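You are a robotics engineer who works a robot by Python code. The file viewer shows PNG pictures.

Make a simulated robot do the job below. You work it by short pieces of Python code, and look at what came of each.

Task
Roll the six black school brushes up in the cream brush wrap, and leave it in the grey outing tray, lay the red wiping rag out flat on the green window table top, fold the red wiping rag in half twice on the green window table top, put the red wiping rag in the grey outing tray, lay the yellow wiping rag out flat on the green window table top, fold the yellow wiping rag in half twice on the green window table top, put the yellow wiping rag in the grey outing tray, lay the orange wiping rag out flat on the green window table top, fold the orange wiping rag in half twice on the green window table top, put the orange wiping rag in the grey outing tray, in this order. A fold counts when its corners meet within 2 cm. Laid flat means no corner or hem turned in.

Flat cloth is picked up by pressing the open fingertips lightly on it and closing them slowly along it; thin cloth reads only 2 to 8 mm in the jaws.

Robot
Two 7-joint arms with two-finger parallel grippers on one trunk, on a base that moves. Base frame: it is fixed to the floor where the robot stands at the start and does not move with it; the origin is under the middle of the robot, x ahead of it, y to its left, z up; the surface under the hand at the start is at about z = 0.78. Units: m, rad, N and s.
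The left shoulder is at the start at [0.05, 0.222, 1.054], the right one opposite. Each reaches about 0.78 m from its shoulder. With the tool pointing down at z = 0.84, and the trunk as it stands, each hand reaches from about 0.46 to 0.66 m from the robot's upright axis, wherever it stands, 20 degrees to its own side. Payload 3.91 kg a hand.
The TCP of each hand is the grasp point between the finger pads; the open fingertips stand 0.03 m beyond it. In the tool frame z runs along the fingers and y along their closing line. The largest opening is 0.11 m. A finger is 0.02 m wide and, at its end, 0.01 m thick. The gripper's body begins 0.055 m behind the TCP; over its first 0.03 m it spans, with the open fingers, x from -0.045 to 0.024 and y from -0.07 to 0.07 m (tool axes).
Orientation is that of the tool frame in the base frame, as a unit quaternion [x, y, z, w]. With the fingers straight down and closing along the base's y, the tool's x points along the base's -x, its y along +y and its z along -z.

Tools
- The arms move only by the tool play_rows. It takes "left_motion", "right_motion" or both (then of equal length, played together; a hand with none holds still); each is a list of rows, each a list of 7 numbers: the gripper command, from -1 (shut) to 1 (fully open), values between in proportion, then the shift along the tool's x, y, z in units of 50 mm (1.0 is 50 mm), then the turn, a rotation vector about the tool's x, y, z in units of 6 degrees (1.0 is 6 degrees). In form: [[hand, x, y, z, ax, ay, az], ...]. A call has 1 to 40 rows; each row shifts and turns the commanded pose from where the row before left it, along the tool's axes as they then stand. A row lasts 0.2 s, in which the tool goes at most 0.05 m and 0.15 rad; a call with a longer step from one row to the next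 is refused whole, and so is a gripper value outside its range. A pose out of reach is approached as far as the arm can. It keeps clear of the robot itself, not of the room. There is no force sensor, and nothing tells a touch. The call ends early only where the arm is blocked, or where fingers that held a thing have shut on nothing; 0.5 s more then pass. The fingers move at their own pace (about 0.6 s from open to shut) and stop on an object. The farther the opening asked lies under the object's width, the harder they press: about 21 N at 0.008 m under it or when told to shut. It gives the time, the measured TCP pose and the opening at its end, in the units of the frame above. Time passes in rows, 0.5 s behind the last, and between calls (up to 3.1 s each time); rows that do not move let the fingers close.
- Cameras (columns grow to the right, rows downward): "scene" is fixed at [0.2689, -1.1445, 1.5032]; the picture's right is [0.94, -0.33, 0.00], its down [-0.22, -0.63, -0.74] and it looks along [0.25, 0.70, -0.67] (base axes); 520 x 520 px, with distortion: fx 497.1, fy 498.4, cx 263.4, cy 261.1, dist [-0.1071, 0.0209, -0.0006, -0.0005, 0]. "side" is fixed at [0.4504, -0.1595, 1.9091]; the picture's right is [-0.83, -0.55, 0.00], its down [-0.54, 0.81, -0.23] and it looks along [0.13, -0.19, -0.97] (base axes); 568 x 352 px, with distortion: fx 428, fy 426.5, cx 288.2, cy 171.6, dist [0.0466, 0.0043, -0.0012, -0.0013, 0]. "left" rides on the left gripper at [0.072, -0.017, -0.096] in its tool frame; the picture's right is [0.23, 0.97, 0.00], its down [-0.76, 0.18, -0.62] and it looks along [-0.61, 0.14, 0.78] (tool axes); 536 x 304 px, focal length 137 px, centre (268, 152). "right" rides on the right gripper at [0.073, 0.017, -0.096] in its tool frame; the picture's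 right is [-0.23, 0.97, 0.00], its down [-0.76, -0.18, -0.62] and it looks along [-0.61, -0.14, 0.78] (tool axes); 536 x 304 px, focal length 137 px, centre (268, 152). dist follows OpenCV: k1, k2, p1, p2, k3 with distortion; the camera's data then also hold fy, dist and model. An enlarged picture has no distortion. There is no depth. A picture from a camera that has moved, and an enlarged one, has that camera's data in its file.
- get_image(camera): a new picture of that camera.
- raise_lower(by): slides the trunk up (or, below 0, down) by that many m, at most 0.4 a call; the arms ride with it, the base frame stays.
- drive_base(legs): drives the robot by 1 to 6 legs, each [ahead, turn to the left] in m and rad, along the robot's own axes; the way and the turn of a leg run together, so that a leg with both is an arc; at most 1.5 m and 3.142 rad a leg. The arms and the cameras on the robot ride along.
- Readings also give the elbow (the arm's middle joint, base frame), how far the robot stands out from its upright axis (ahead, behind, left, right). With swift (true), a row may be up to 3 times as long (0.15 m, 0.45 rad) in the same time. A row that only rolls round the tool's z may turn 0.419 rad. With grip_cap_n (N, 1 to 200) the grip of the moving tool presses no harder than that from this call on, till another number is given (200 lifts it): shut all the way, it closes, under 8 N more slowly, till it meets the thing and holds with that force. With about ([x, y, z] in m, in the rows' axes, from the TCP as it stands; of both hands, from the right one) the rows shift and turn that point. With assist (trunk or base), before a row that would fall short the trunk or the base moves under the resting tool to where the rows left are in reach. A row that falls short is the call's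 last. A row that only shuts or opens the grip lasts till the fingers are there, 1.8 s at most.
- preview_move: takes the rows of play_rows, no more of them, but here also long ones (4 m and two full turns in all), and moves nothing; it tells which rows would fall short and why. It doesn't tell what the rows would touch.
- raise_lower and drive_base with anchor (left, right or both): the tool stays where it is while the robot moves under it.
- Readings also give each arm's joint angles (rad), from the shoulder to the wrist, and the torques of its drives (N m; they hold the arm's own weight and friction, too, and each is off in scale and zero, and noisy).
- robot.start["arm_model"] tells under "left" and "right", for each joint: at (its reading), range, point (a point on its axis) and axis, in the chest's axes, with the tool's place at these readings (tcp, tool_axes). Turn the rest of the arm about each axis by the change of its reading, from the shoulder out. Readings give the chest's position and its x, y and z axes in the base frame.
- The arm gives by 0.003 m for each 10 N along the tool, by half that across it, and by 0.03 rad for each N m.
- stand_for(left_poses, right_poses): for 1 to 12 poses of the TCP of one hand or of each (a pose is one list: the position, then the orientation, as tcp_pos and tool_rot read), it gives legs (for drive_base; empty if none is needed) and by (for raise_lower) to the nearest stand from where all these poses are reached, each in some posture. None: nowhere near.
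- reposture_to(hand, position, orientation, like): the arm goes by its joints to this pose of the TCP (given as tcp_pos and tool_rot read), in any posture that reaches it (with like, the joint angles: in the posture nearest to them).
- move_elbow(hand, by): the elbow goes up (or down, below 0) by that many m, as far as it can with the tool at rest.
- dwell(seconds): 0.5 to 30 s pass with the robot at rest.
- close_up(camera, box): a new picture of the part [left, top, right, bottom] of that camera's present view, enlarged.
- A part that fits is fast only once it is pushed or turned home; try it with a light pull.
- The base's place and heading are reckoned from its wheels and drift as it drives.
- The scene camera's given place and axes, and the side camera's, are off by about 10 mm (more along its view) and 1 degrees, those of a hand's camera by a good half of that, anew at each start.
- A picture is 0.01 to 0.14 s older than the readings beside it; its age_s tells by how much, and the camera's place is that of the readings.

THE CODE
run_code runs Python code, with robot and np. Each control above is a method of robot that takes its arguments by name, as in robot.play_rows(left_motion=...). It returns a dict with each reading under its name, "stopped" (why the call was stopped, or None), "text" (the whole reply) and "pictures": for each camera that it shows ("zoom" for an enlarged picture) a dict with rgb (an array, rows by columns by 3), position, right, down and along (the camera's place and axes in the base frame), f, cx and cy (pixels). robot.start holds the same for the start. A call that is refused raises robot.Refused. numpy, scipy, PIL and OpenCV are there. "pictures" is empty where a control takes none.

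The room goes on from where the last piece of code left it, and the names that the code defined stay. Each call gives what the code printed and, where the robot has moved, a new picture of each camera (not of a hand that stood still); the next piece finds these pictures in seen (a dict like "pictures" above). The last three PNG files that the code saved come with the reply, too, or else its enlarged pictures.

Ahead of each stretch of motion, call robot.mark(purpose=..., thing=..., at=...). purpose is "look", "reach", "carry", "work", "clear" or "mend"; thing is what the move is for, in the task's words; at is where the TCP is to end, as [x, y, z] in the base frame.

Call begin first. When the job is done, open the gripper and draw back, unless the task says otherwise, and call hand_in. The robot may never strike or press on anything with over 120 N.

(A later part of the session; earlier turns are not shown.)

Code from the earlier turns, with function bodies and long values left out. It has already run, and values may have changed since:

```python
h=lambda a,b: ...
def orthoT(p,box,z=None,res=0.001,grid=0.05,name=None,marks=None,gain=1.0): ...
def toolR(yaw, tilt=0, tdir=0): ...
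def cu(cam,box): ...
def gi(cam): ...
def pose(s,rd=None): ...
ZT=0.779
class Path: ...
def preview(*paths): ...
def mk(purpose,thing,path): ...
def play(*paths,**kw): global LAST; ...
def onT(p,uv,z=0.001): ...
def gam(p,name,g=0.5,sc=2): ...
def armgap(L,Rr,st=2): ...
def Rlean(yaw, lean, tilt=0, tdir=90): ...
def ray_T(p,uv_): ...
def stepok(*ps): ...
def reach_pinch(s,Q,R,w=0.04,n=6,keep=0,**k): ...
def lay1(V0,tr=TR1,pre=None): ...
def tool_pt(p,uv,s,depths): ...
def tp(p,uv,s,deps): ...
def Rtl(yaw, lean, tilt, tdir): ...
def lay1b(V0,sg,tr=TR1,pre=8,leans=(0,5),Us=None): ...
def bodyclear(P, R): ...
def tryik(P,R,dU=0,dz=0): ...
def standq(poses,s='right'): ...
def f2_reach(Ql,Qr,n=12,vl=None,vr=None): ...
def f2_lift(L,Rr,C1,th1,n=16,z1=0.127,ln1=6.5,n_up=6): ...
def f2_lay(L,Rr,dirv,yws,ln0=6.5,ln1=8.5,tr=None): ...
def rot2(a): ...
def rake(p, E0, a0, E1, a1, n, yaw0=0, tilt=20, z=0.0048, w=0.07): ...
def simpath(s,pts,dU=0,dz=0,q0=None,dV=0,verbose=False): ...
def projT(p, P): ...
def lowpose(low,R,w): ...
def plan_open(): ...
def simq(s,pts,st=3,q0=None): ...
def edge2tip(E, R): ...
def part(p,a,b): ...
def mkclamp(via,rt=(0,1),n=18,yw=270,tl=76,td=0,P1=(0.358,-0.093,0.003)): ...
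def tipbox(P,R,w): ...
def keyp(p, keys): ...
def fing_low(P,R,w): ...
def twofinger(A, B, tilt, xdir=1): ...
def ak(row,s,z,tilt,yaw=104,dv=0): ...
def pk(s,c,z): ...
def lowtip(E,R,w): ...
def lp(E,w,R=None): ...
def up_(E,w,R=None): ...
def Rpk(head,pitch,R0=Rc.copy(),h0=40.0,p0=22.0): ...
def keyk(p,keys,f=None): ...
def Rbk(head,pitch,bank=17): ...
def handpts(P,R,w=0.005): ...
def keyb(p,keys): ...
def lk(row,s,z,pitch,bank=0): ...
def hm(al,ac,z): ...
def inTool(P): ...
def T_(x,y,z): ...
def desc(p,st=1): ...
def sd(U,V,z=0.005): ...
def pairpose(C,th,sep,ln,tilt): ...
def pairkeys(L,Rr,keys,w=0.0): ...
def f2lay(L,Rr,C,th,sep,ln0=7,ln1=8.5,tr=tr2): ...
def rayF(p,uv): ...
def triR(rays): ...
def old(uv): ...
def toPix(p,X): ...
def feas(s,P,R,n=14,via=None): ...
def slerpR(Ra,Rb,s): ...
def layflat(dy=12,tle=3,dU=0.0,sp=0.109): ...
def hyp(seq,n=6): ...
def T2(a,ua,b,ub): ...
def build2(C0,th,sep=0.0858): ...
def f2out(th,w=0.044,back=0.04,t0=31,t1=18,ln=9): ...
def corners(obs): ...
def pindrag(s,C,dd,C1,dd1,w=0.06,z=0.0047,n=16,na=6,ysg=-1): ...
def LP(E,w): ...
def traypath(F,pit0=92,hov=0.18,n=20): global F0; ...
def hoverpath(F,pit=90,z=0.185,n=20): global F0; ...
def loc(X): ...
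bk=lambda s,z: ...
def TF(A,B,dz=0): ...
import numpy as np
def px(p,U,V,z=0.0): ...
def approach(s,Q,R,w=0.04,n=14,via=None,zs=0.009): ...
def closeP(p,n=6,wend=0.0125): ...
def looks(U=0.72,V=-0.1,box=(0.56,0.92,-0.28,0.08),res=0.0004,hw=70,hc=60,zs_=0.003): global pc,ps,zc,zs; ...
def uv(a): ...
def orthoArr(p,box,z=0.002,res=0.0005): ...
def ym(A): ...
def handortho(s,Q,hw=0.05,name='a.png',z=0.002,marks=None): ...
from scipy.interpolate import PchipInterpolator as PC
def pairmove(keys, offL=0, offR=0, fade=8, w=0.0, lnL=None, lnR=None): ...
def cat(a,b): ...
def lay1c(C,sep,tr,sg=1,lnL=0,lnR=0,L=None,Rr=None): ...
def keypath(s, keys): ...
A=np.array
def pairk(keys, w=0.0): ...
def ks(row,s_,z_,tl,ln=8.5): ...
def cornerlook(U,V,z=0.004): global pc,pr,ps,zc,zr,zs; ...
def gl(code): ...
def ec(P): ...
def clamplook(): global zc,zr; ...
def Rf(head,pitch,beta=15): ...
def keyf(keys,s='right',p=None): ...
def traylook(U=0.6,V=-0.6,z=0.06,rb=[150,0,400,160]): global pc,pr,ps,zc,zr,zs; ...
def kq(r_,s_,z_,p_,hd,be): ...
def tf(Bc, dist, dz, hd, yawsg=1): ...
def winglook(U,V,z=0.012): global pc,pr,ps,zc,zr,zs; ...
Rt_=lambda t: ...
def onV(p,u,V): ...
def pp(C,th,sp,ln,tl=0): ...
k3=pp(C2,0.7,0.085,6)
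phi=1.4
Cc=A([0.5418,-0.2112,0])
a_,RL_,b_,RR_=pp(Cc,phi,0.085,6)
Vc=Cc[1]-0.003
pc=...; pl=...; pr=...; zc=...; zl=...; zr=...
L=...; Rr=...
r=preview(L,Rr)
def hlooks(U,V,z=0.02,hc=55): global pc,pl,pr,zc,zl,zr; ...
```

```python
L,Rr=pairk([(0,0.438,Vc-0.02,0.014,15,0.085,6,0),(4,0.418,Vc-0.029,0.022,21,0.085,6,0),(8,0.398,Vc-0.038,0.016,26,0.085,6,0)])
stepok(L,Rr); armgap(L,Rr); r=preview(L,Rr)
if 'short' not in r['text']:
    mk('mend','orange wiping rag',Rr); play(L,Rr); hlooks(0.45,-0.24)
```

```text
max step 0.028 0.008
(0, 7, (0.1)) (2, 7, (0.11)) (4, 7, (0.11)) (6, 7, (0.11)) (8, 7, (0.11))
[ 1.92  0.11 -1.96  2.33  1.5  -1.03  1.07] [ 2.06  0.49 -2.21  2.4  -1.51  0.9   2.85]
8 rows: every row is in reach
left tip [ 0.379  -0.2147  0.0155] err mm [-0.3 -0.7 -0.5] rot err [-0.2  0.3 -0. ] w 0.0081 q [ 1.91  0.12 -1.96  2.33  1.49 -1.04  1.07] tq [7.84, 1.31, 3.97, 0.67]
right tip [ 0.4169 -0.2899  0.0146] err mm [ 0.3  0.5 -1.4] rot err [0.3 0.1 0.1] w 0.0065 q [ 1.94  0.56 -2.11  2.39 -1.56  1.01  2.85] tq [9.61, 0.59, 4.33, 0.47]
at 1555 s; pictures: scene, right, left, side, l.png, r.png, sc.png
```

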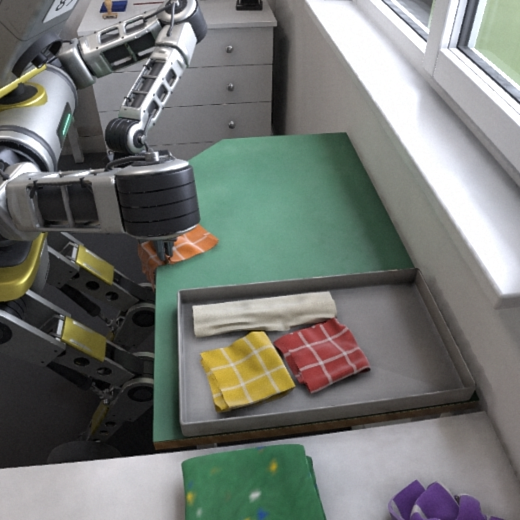

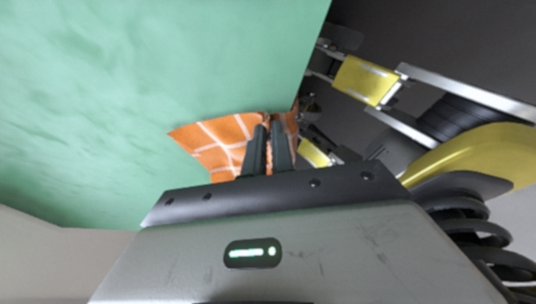

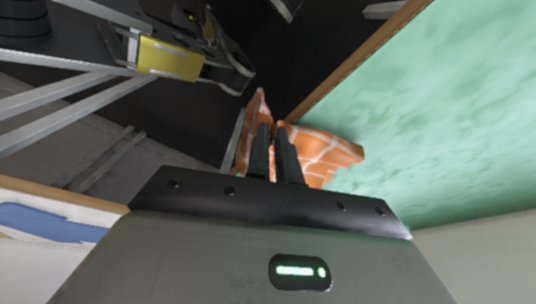

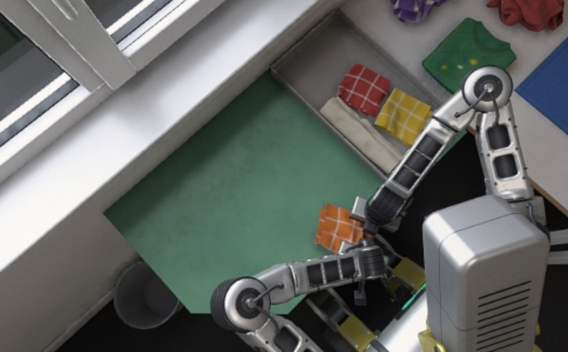

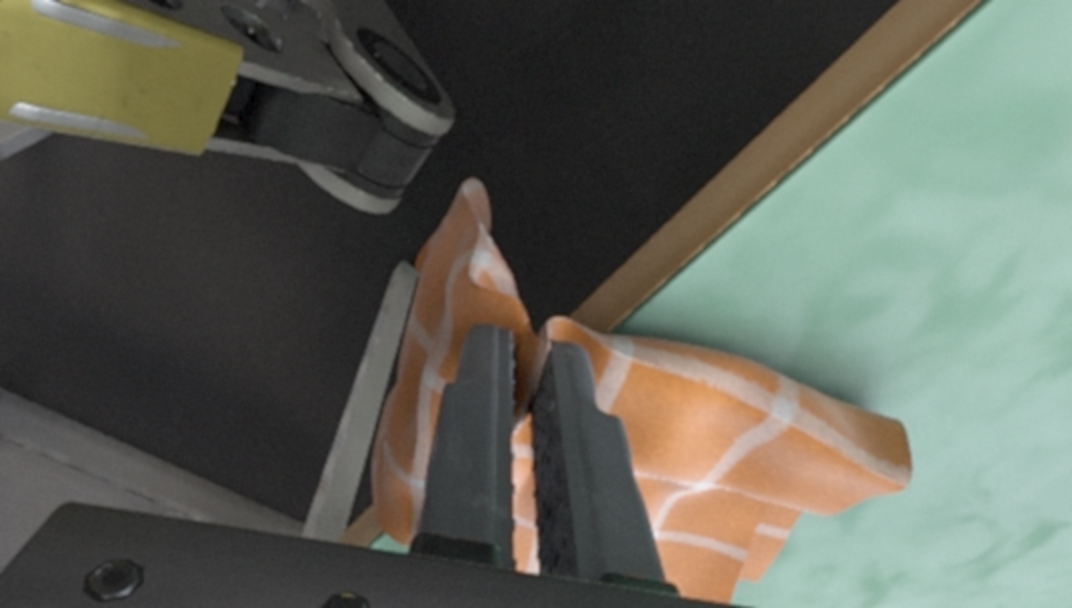

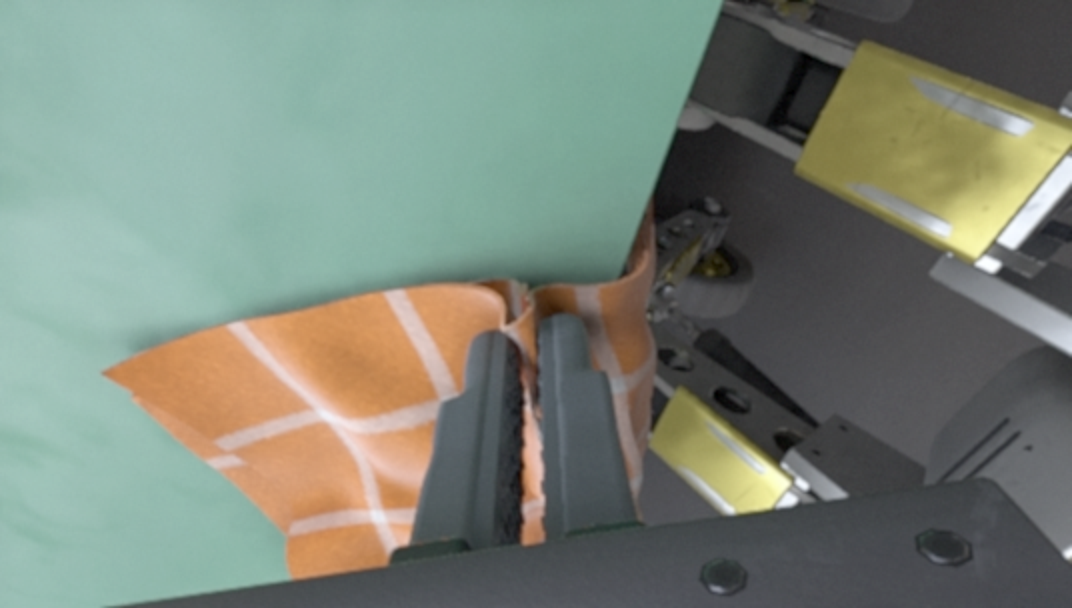

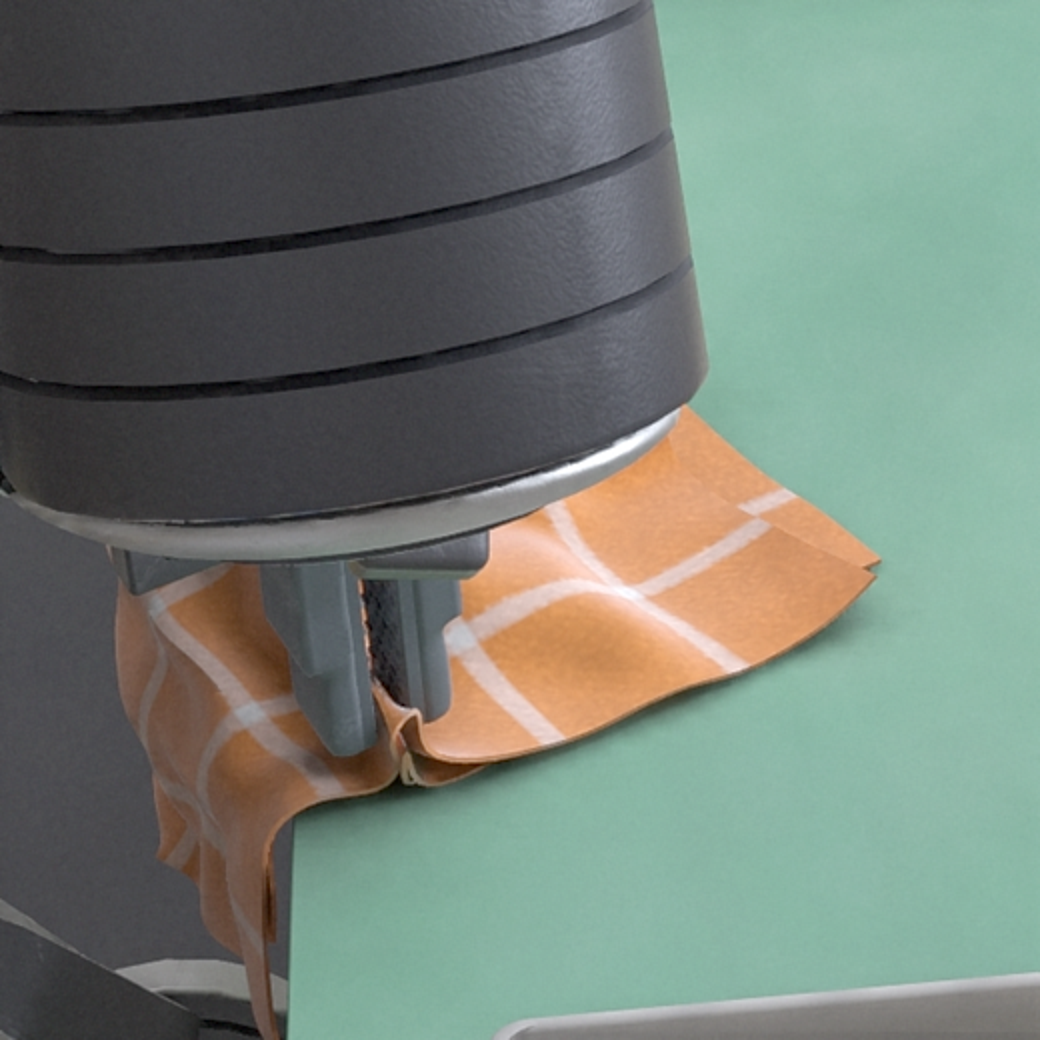

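```python
L,Rr=pairk([(0,0.398,Vc-0.038,0.016,26,0.085,6,0),(4,0.42,Vc-0.029,0.0115,24,0.085,6,0),(12,0.50,Vc-0.004,0.0095,17,0.085,6,0),(18,0.548,Vc+0.008,0.008,15,0.085,6,0)])
stepok(L,Rr); armgap(L,Rr,4); r=preview(L,Rr)
if 'short' not in r['text']:
    mk('mend','orange wiping rag',Rr); play(L,Rr); hlooks(0.55,-0.21,hc=65)
```

```text
max step 0.018 0.012
(0, 7, (0.11)) (4, 7, (0.1)) (8, 7, (0.1)) (12, 7, (0.1)) (16, 7, (0.1)) (18, 7, (0.1))
[ 1.86  0.39 -2.05  1.94  1.68 -1.04  0.15] [ 1.83  0.39 -2.04  1.81 -1.35  1.07  2.62]
18 rows: every row is in reach
left tip [ 0.5371 -0.1655  0.0082] err mm [ 0.1 -0.3  0.2] rot err [-0.4  0.3 -0. ] w 0.0081 q [ 1.86  0.4  -2.05  1.94  1.69 -1.03  0.14] tq [10.46, 0.95, 4.68, -0.5]
right tip [ 0.5586 -0.2466  0.0085] err mm [-0.4  0.7  0.5] rot err [0.2 0.  0.1] w 0.0068 q [ 1.83  0.39 -2.04  1.81 -1.35  1.07  2.61] tq [11.5, 0.68, 4.36, -1.24]
at 1559 s; pictures: scene, right, left, side, l.png, r.png, sc.png
```

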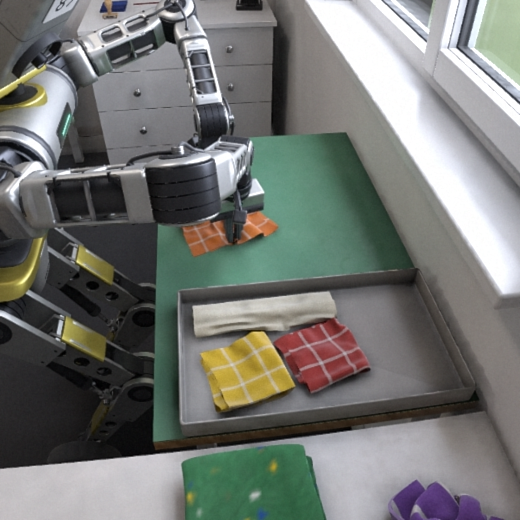

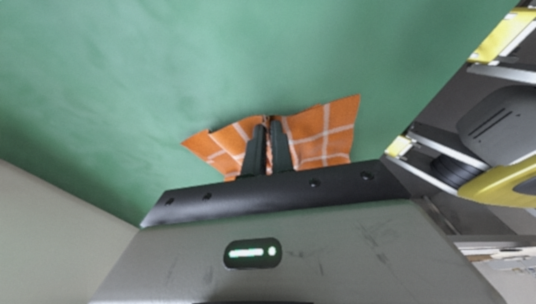

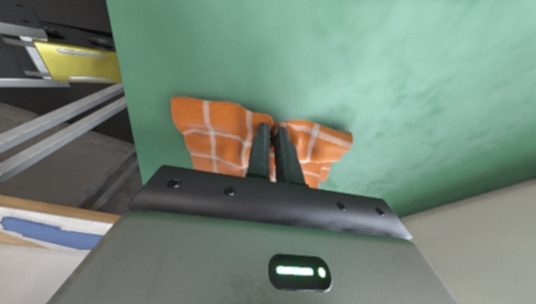

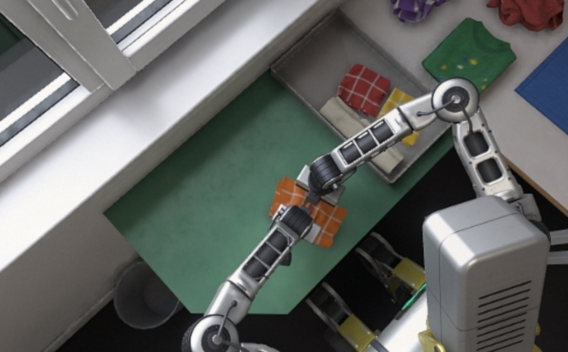

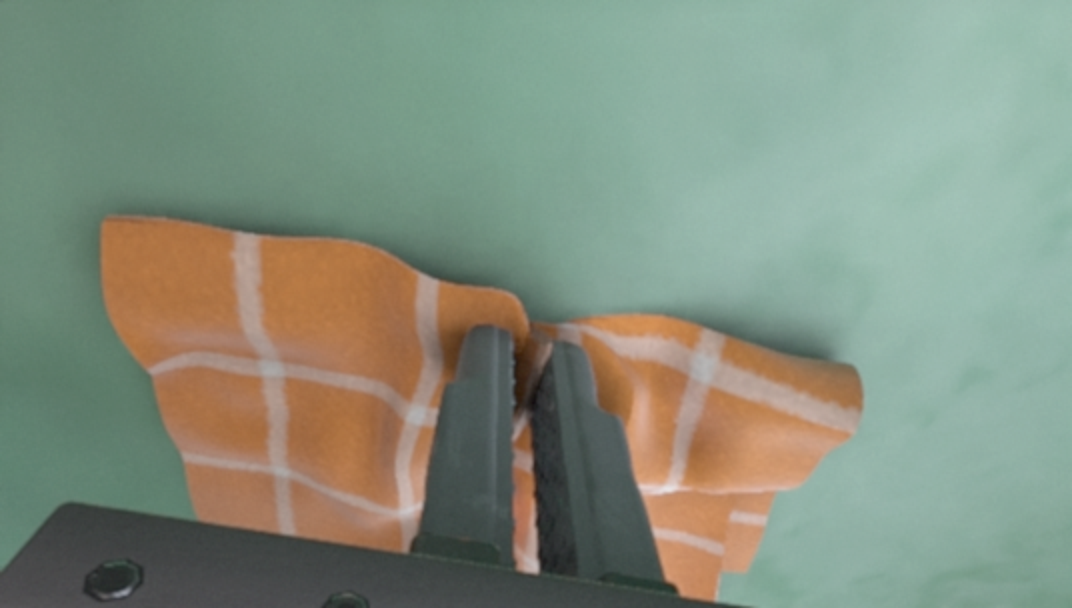

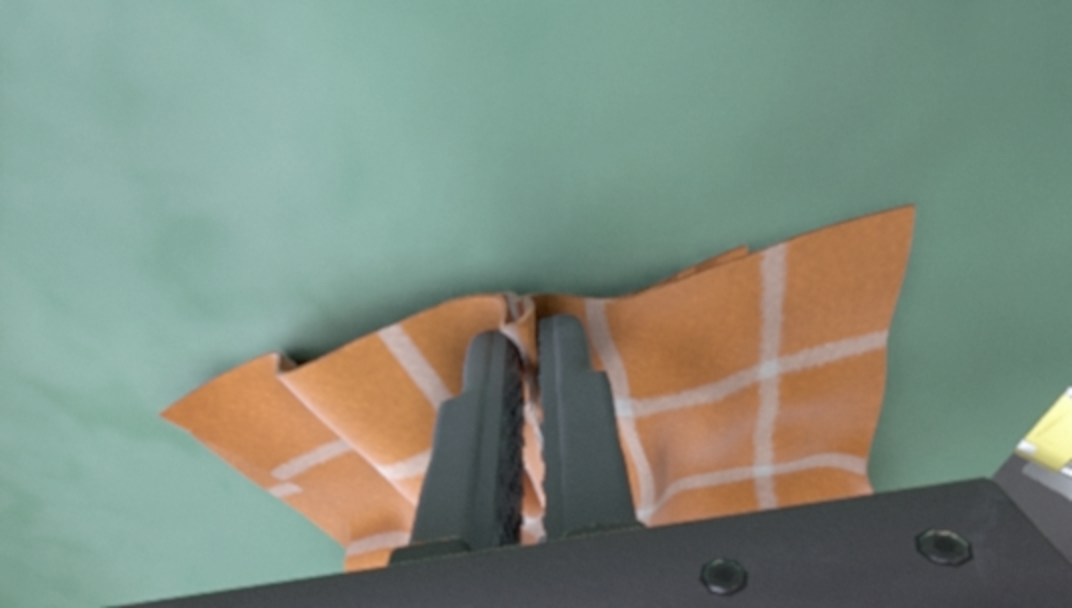

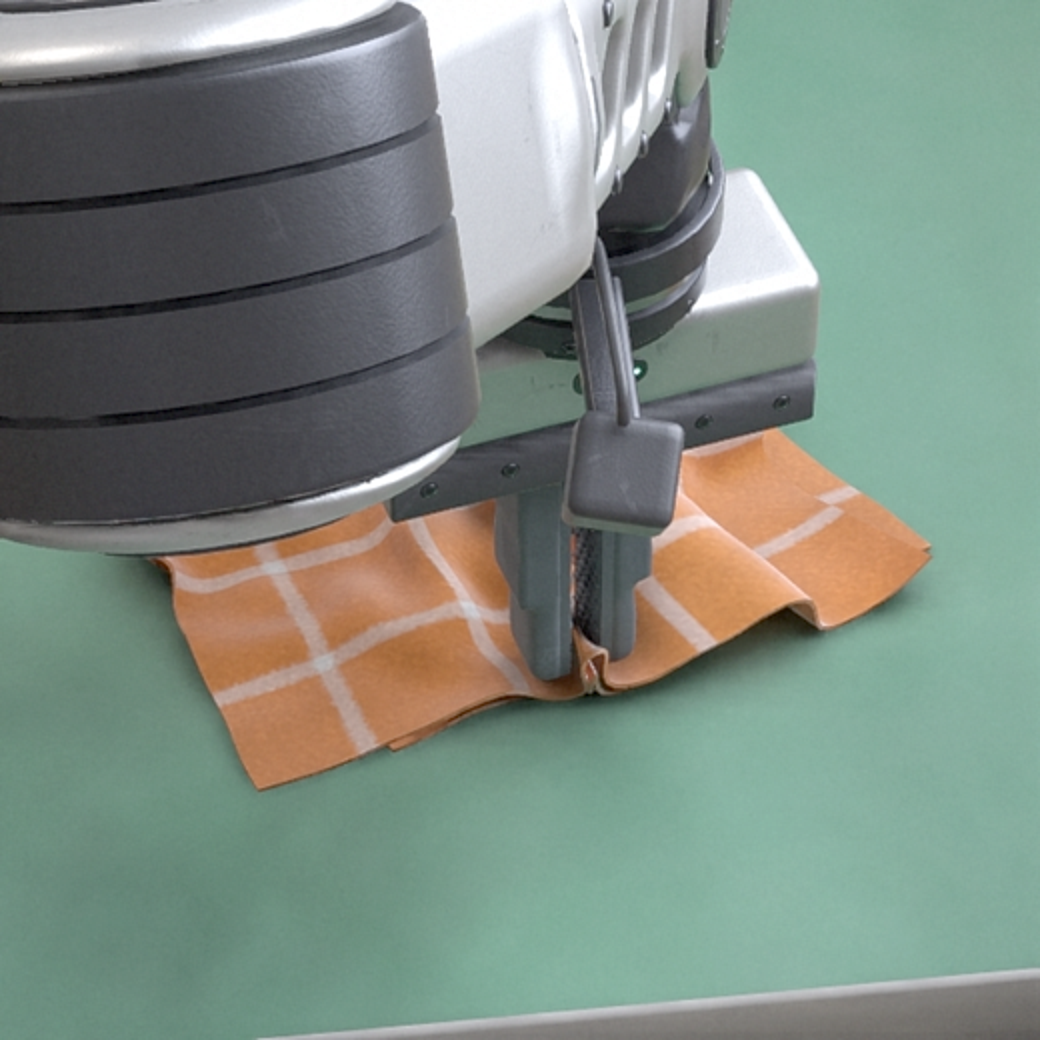

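```python
pr=gi('right'); z3=cu('right',[285,85,375,140]); gam(z3,'r.png',0.6,2)
pc=gi('scene'); b=px(pc,0.505,-0.27,0.003); z1=cu('scene',[b[0]-22,b[1]-26,b[0]+22,b[1]+18]); gam(z1,'sc.png',0.6,2)
ps=gi('side'); a=px(ps,0.55,-0.21,0.0); zs=cu('side',[a[0]-70,a[1]-48,a[0]+70,a[1]+48]); orthoT(zs,(0.41,0.69,-0.33,-0.09),z=ZT+0.004,res=0.0003,grid=0.02,name='o1.png',gain=1.3)
```

```text
at 1559 s; pictures: r.png, sc.png, o1.png
```

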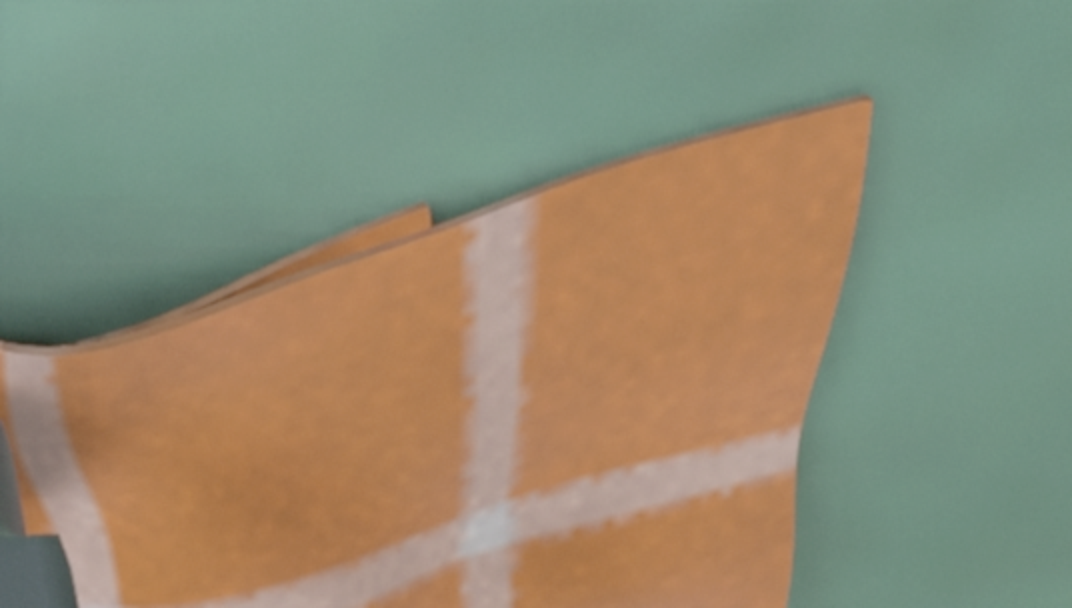

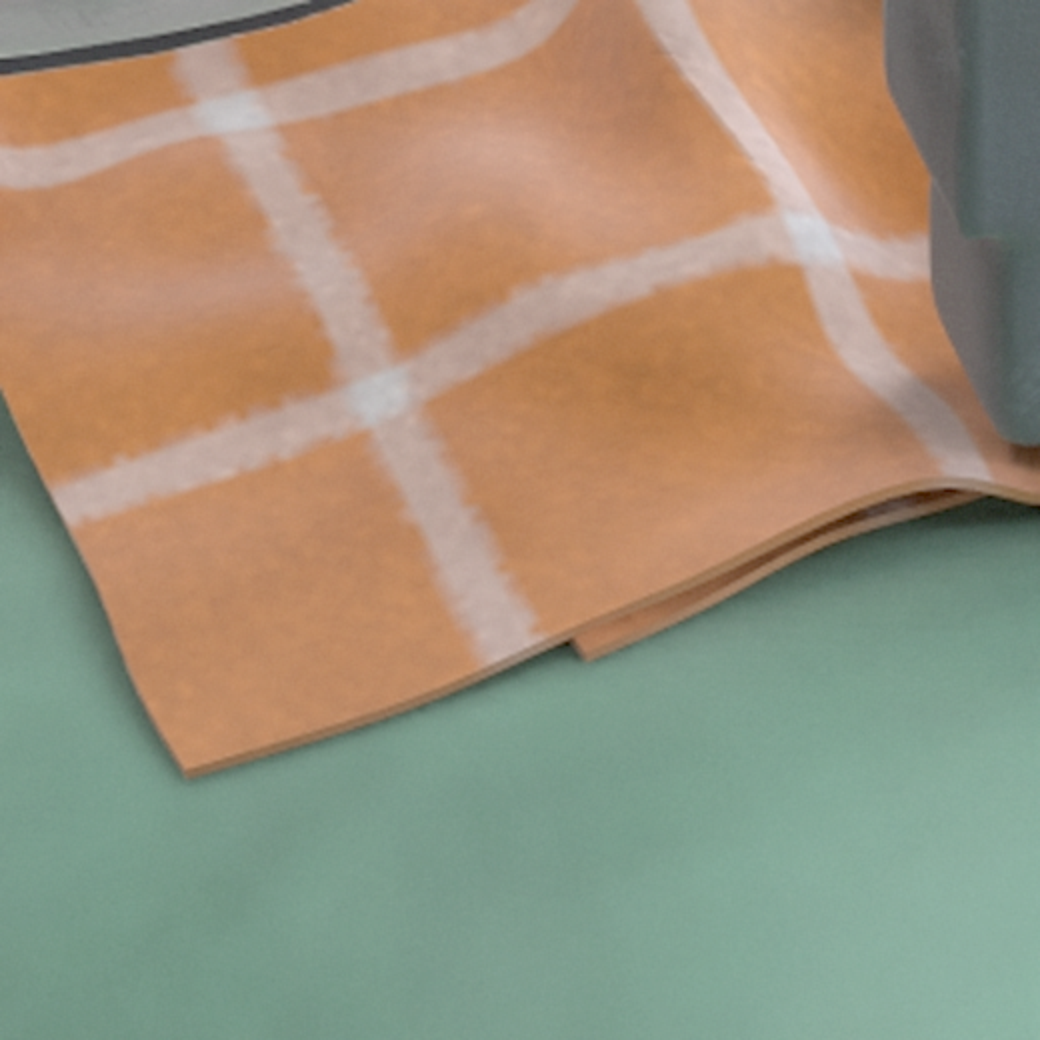

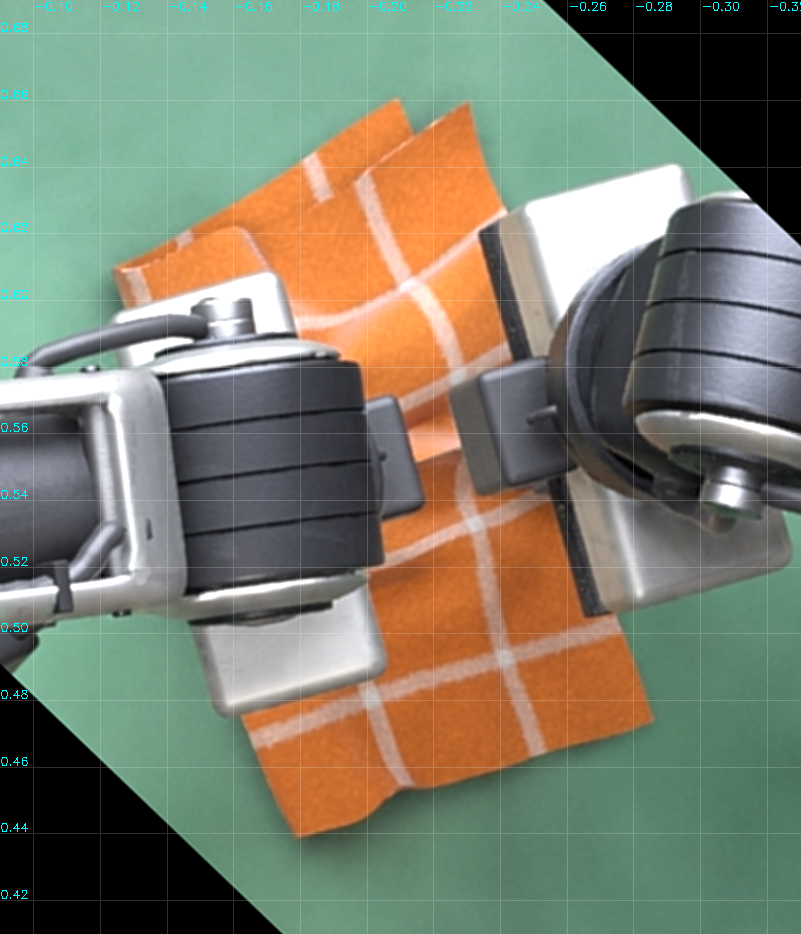

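```python
def oldray(s,tip,R,u):
    p=gi(s); o,d=ray_T(p,u); P,Rn_=pose(s); t=P+0.03*Rn_[:,2]-[0,0,ZT]
    o2=tip+R@(Rn_.T@(o-t)); d2=R@(Rn_.T@d)
    if d2[2]>0: d2=-d2
    return o2,d2
def oldpt(s,tip,R,u,z):
    o,d=oldray(s,A(tip),R,u); return (o+d*(z-o[2])/d[2]).round(4)
tR=(0.543,-0.2527,0.0046); tL=(0.5408,-0.1695,0.0038)
print('far corner',oldpt('right',tR,RR_,(165,137),0.0133),'near corner',oldpt('right',tR,RR_,(371,96),0.003))
print('near end',oldpt('left',tL,RL_,(153,97),0.0137),'far end',oldpt('left',tL,RL_,(370,144),0.0108))
# before the pinch
tR0=(0.544,-0.2526,0.0206); tL0=(0.5431,-0.1684,0.0227)
print('far corner',oldpt('right',tR0,k3[3],(160,132),0.0133),'near corner',oldpt('right',tR0,k3[3],(387,82),0.003))
print('near end',oldpt('left',tL0,k3[1],(140,84),0.0137),'far end',oldpt('left',tL0,k3[1],(374,137),0.0108))
# stripes at hem in the pinch zoom: box [200,70,340,160] -> 1070 px wide
zz=lambda x,y:(200+x*140/1070,70+y*140/1070+ (90-608*140/1070)/2)
for nm,u in (('#1',(60,382)),('#2',(345,328)),('#4',(675,295)),('#4 low',(655,275)),('#5',(990,228))): print(nm,oldpt('right',tR,RR_,zz(*u),0.005))
```

```text
far corner [ 0.6504 -0.273   0.0133] near corner [ 0.4441 -0.2691  0.003 ]
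near end [ 0.4353 -0.1533  0.0137] far end [ 0.6445 -0.1491  0.0108]
far corner [ 0.6684 -0.2727  0.0133] near corner [ 0.4229 -0.2702  0.003 ]
near end [ 0.416  -0.1525  0.0137] far end [ 0.6646 -0.15    0.0108]
#1 [ 0.605  -0.2725  0.005 ]
#2 [ 0.5643 -0.2723  0.005 ]
#4 [ 0.521 -0.268  0.005]
#4 low [ 0.5233 -0.2714  0.005 ]
#5 [ 0.4817 -0.2691  0.005 ]
at 1559 s; pictures: none, as the robot has not moved
```

```python
C3=A([0.548,Vc+0.008,0]); a_,RL_,b_,RR_=pp(C3,15,0.085,6)
L=Path('left'); Rr=Path('right')
for p,Q,R,z0 in((L,a_,RL_,0.002),(Rr,b_,RR_,0.0028)):
    p.add(Q+[0,0,0.005],R,0.0).add(Q+[0,0,z0],R,0.0)
    for w in (0.014,0.021,0.028,0.035,0.042,0.048,0.052,0.052): p.add(Q+[0,0,z0],R,w)
    p.add(Q+[0,0,0.008],R,0.052).add(Q+[0,0,0.016],R,0.052)
mk('mend','orange wiping rag',Rr); play(L,Rr)
zl=handortho('left',a_,0.06,'l.png',0.005,marks=[a_]); zr=handortho('right',b_,0.06,'r.png',0.005,marks=[b_])
pc=gi('scene'); b=px(pc,0.55,-0.21,0.01); zc=cu('scene',[b[0]-65,b[1]-65,b[0]+65,b[1]+65]); gam(zc,'sc.png',0.7,2); print(a_,b_)
```

```text
left tip [ 0.5371 -0.165   0.0161] err mm [0.1 0.1 0.1] rot err [0.1 0.2 0.1] w 0.0524 q [ 1.87  0.4  -2.03  1.94  1.71 -1.06  0.14] tq [11.03, 0.86, 5.21, -1.1]
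right tip [ 0.559  -0.2472  0.015 ] err mm [ 0.   0.1 -1. ] rot err [-0.3 -0.1  0.1] w 0.0518 q [ 1.85  0.39 -2.03  1.81 -1.34  1.09  2.62] tq [13.0, 0.72, 6.04, -0.38]
[ 0.537  -0.1651  0.    ] [ 0.559  -0.2473  0.    ]
at 1562 s; pictures: scene, right, left, side, l.png, r.png, sc.png
```

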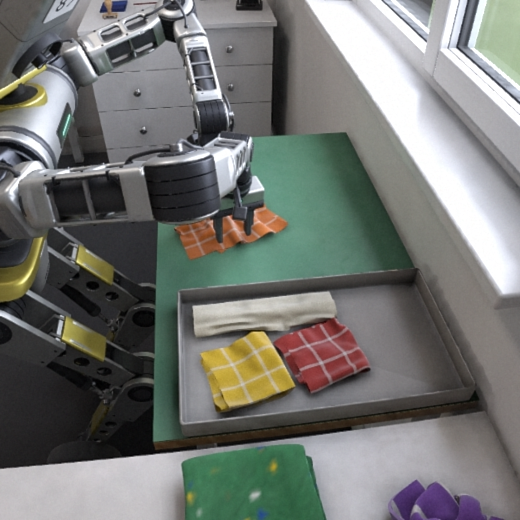

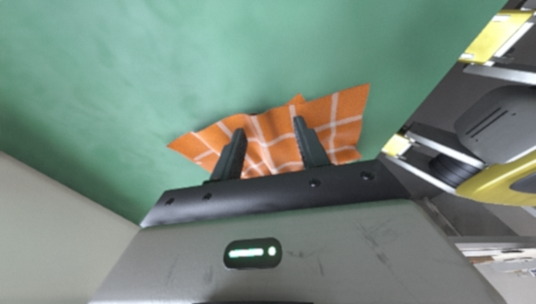

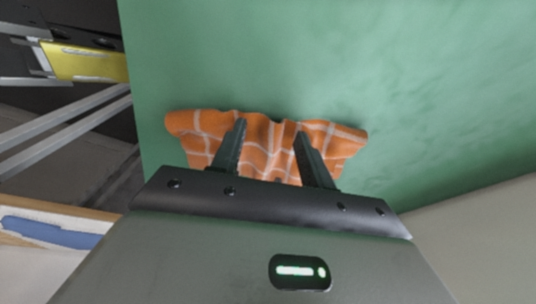

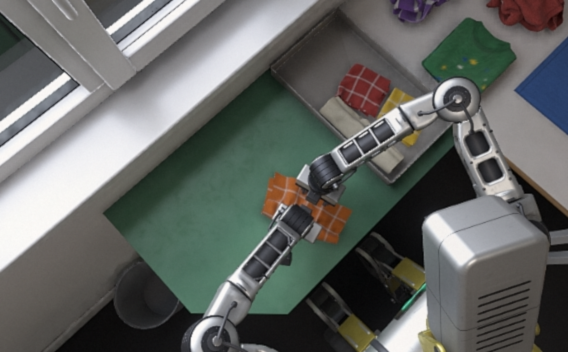

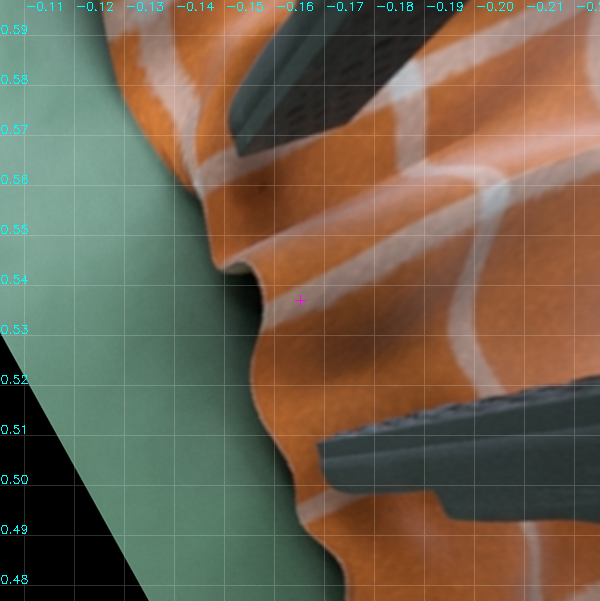

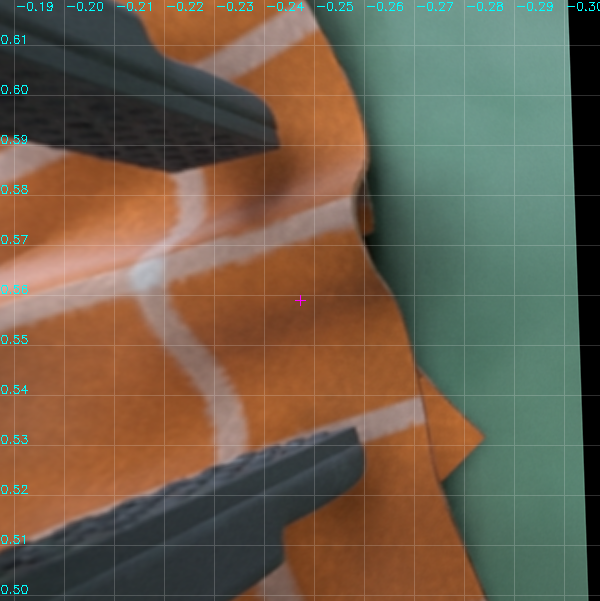

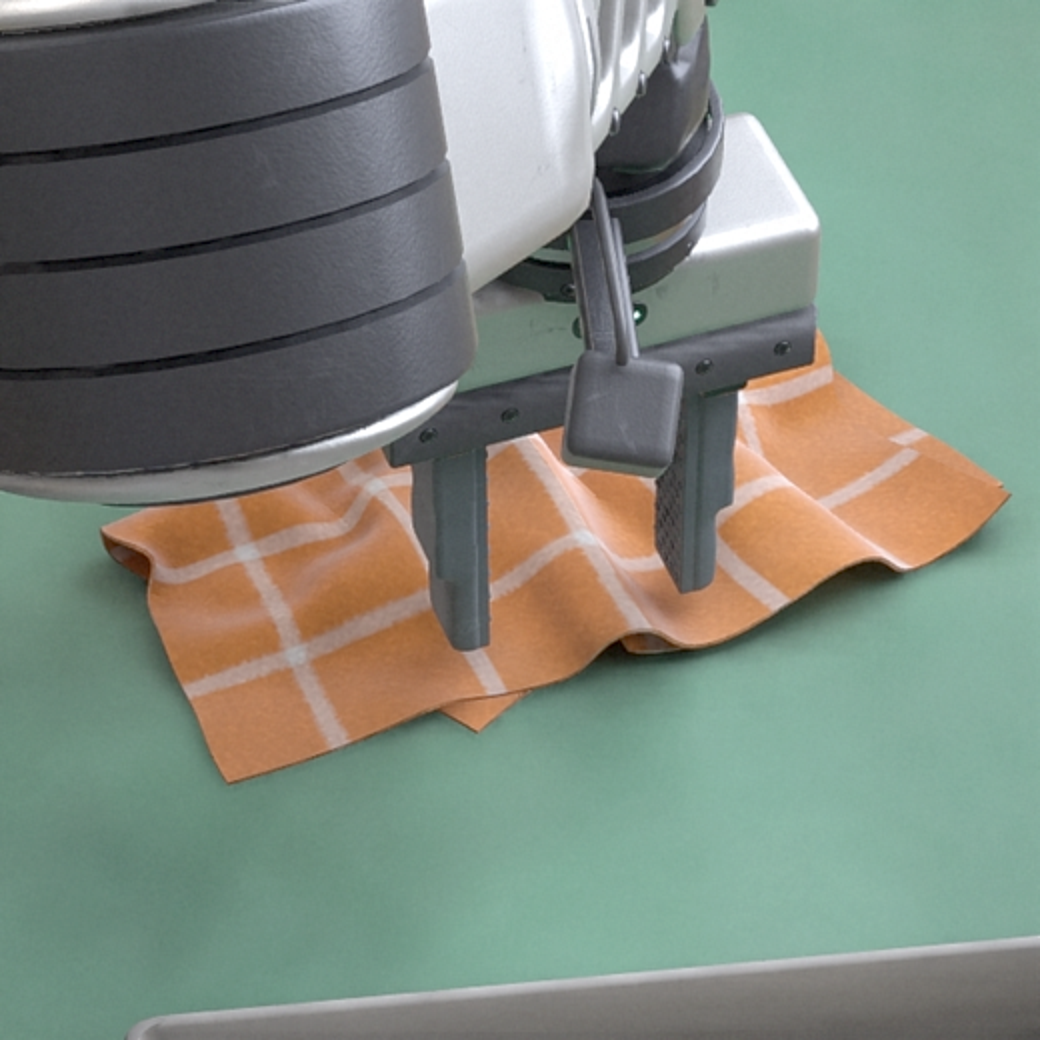

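```python
ps=gi('side'); a=px(ps,0.56,-0.21,0.0); zs=cu('side',[a[0]-72,a[1]-50,a[0]+72,a[1]+50]); orthoT(zs,(0.41,0.71,-0.33,-0.09),z=ZT+0.005,res=0.0003,grid=0.02,name='o1.png',gain=1.3)
pc=gi('scene'); b=px(pc,0.645,-0.23,0.005); zc=cu('scene',[b[0]-25,b[1]-25,b[0]+25,b[1]+25]); gam(zc,'sc.png',0.7,2)
pr=gi('right'); zr=cu('right',[155,100,255,160]); gam(zr,'r.png',0.6,2)
```

```text
at 1562 s; pictures: o1.png, sc.png, r.png
```

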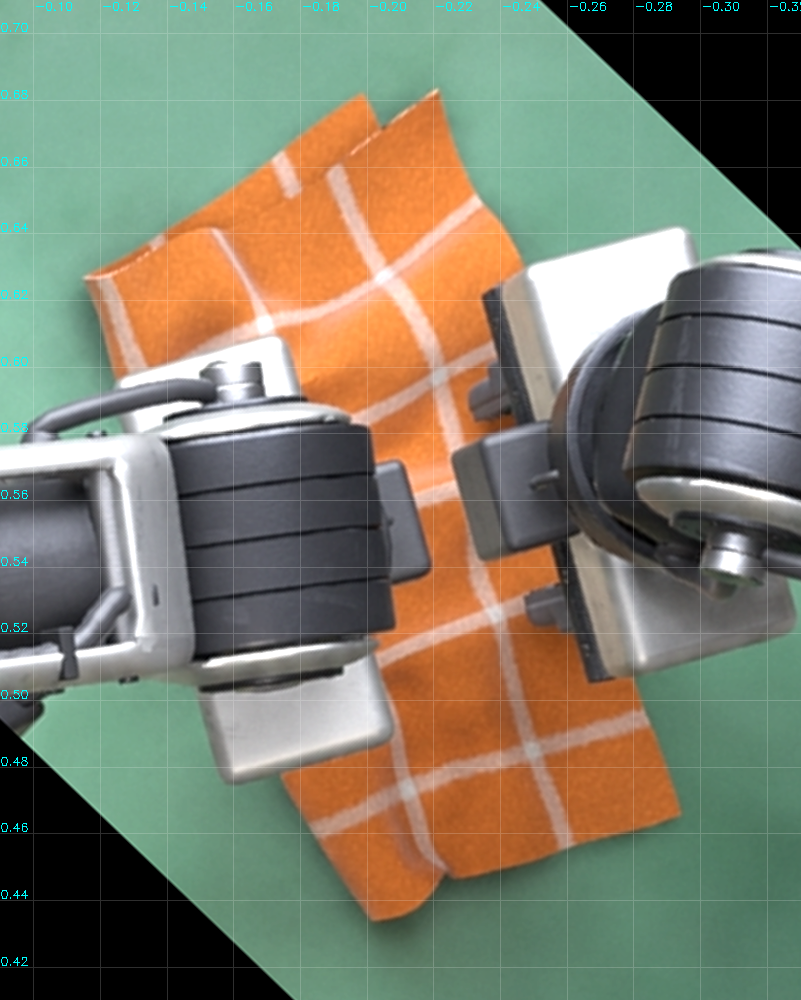

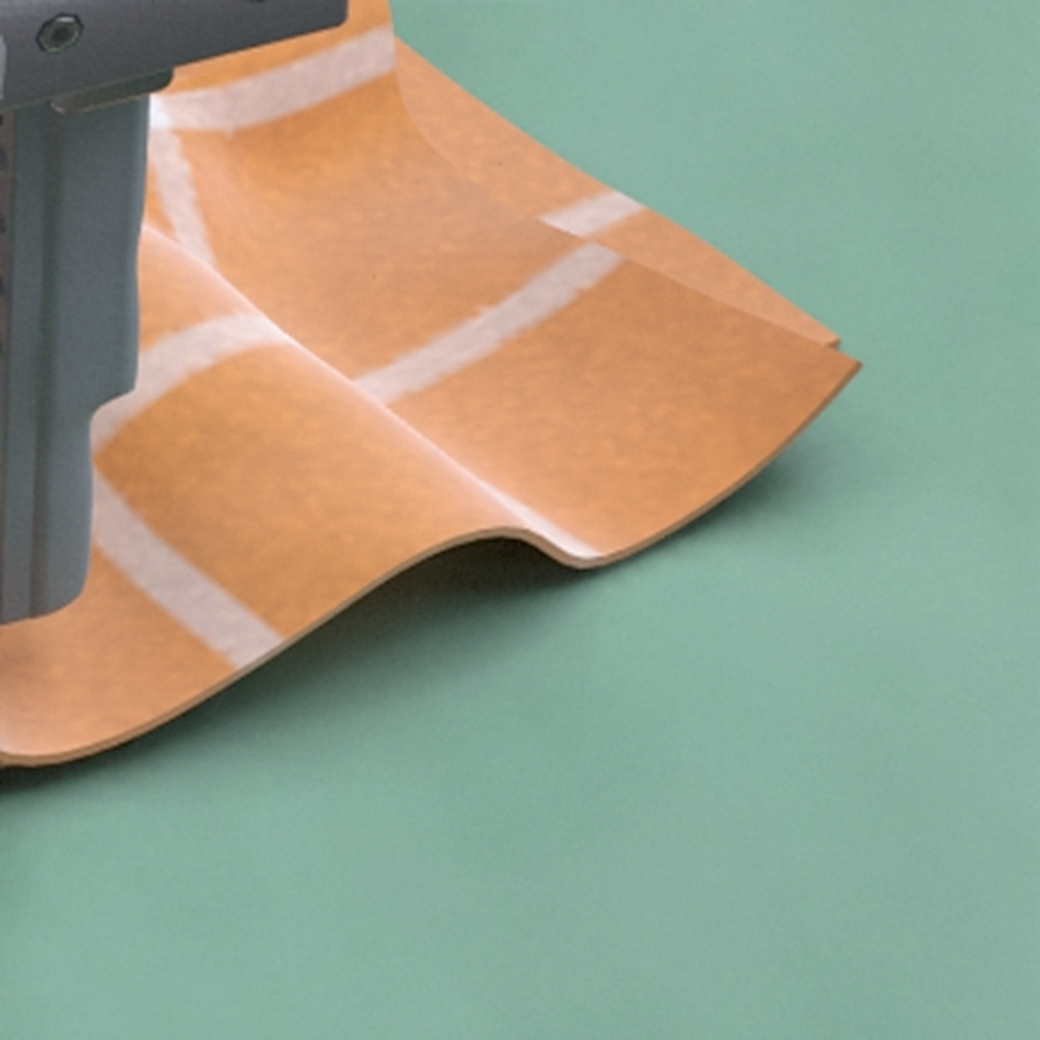

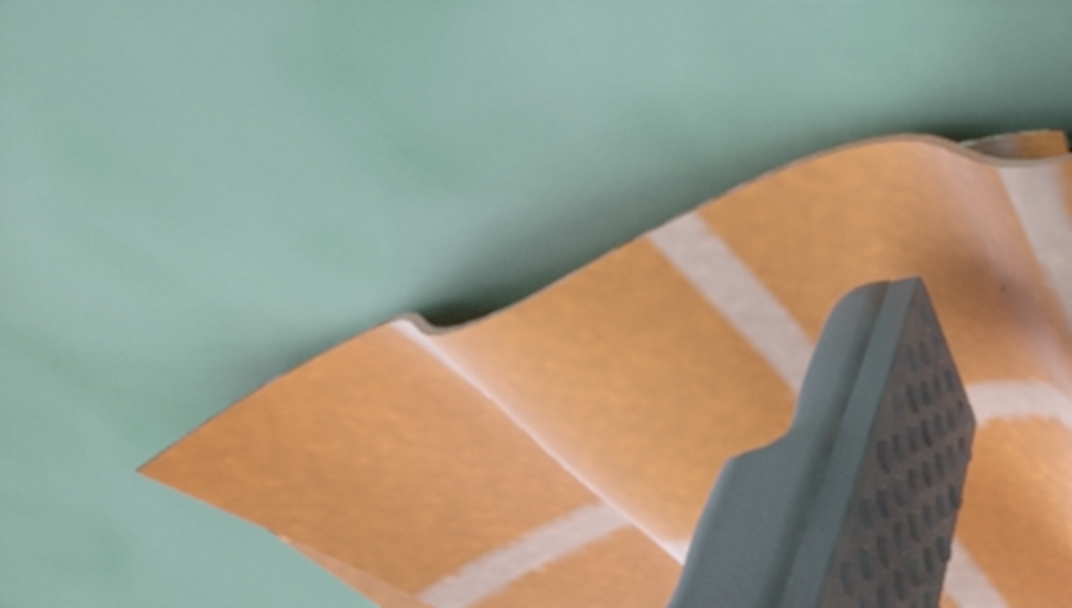

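```python
print('Fo',T2(zc,(861,364),zr,(138,469)))
QL=A([0.4855,-0.2817,0]); QR=A([0.654,-0.2297,0]); yL=108; yR=-65
L=keypath('left',[(2,A([0.53,-0.162,0.03]),Rlean(105,6),0.048),(7,A([0.468,-0.185,0.045]),Rlean(107,3),0.038),(13,QL+[0,0,0.02],toolR(yL),0.032)])
Rr=keypath('right',[(2,A([0.567,-0.249,0.03]),Rlean(-75,6),0.048),(7,A([0.645,-0.24,0.04]),Rlean(-69,3),0.04),(13,QR+[0,0,0.022],toolR(yR),0.038)])
stepok(L,Rr); armgap(L,Rr,1); r=preview(L,Rr)
def hempair(keys,L=None,Rr=None,offL=0,offR=0,fade=8):
    # keys: row,U,V,z,hd,sep,tilt ; hem along heading hd, left near, right far; tilt toward hd+90
    K=np.array(keys,float); f=PC(K[:,0],K[:,1:]); L=L or Path('left'); Rr=Rr or Path('right')
    for i in range(1,int(K[-1,0])+1):
        U,V,z,hd,sp,tl=f(i); k=max(0,1-i/fade); C=A([U,V,z]); d=uv(hd)
        L.add(C-d*sp/2,toolR(hd+90+offL*k,tl,hd+90),0.0); Rr.add(C+d*sp/2,toolR(hd-90+offR*k,tl,hd+90),0.0)
    return L,Rr
import copy
L2=Path('left');R2=Path('right'); L2.pts=list(L.pts); R2.pts=list(Rr.pts)
C0=(QL+QR)/2; hd0=np.degrees(np.arctan2(*(QR-QL)[[1,0]])); sp0=np.linalg.norm(QR-QL); print(C0,hd0,sp0)
hempair([(0,C0[0],C0[1],0,hd0,sp0,0),(4,C0[0]-0.002,C0[1]+0.008,0.04,hd0,0.166,2),(11,0.562,-0.17,0.17,14,0.162,10),(19,0.566,-0.06,0.265,12,0.162,18),(26,0.59,-0.17,0.17,12,0.162,12),(34,0.62,-0.315,0.005,12,0.162,0)],L2,R2)
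armgap(L2,R2,2); print(simpath('right',R2.pts)[1][:,6].round(2))
```

```text
Fo (array([ 0.6817, -0.2209,  0.0154]), 0.1)
max step 0.023 0.024
(0, 7, (0.11)) (1, 12, (0.11)) (2, 16, (0.12)) (3, 18, (0.12)) (4, 37, (0.13)) (5, 50, (0.13)) (6, 69, (0.13)) (7, 70, (0.13)) (8, 63, (0.13)) (9, 54, (0.13)) (10, 46, (0.12)) (11, 43, (0.12)) (12, 48, (0.16)) (13, 32, (0.24))
[ 1.86 -0.05 -1.94  1.73  1.82 -1.16  0.41] [ 1.77  0.17 -1.99  1.31 -1.27  1.26  2.18]
13 rows: every row is in reach
[ 0.5697 -0.2557  0.    ] 17.150505301121235 0.17634128841539073
(0, 7, (0.11)) (2, 16, (0.12)) (4, 37, (0.13)) (6, 69, (0.13)) (8, 63, (0.13)) (10, 46, (0.12)) (12, 48, (0.16)) (14, 31, (0.23)) (16, 28, (0.25)) (18, 26, (0.27)) (20, 26, (0.3)) (22, 27, (0.34)) (24, 27, (0.39)) (26, 25, (0.41)) (28, 22, (0.43)) (30, 16, (0.45)) (32, 16, (0.45), 'X') (34, 14, (0.44)) (36, 20, (0.42)) (38, 21, (0.4)) (40, 19, (0.37)) (42, 17, (0.34)) (44, 14, (0.28)) (46, 9, (0.25)) (47, 7, (0.22))
[ 1.74 -0.21 -1.93  1.33  1.84 -1.24  0.1 ] [ 1.66  0.29 -1.91  1.17 -1.36  1.32  2.2 ]
[2.61 2.6  2.58 2.52 2.44 2.36 2.29 2.24 2.23 2.22 2.21 2.2  2.19 2.18 2.32 2.33 2.33 2.33 2.33 2.33 2.33 2.34 2.35 2.35 2.35 2.35 2.34 2.33 2.31 2.28 2.24
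 2.23 2.24 2.23 2.23 2.27 2.29 2.3  2.3  2.3  2.3  2.29 2.28 2.26 2.25 2.24 2.22 2.2 ]
at 1562 s; pictures: scene, side
```

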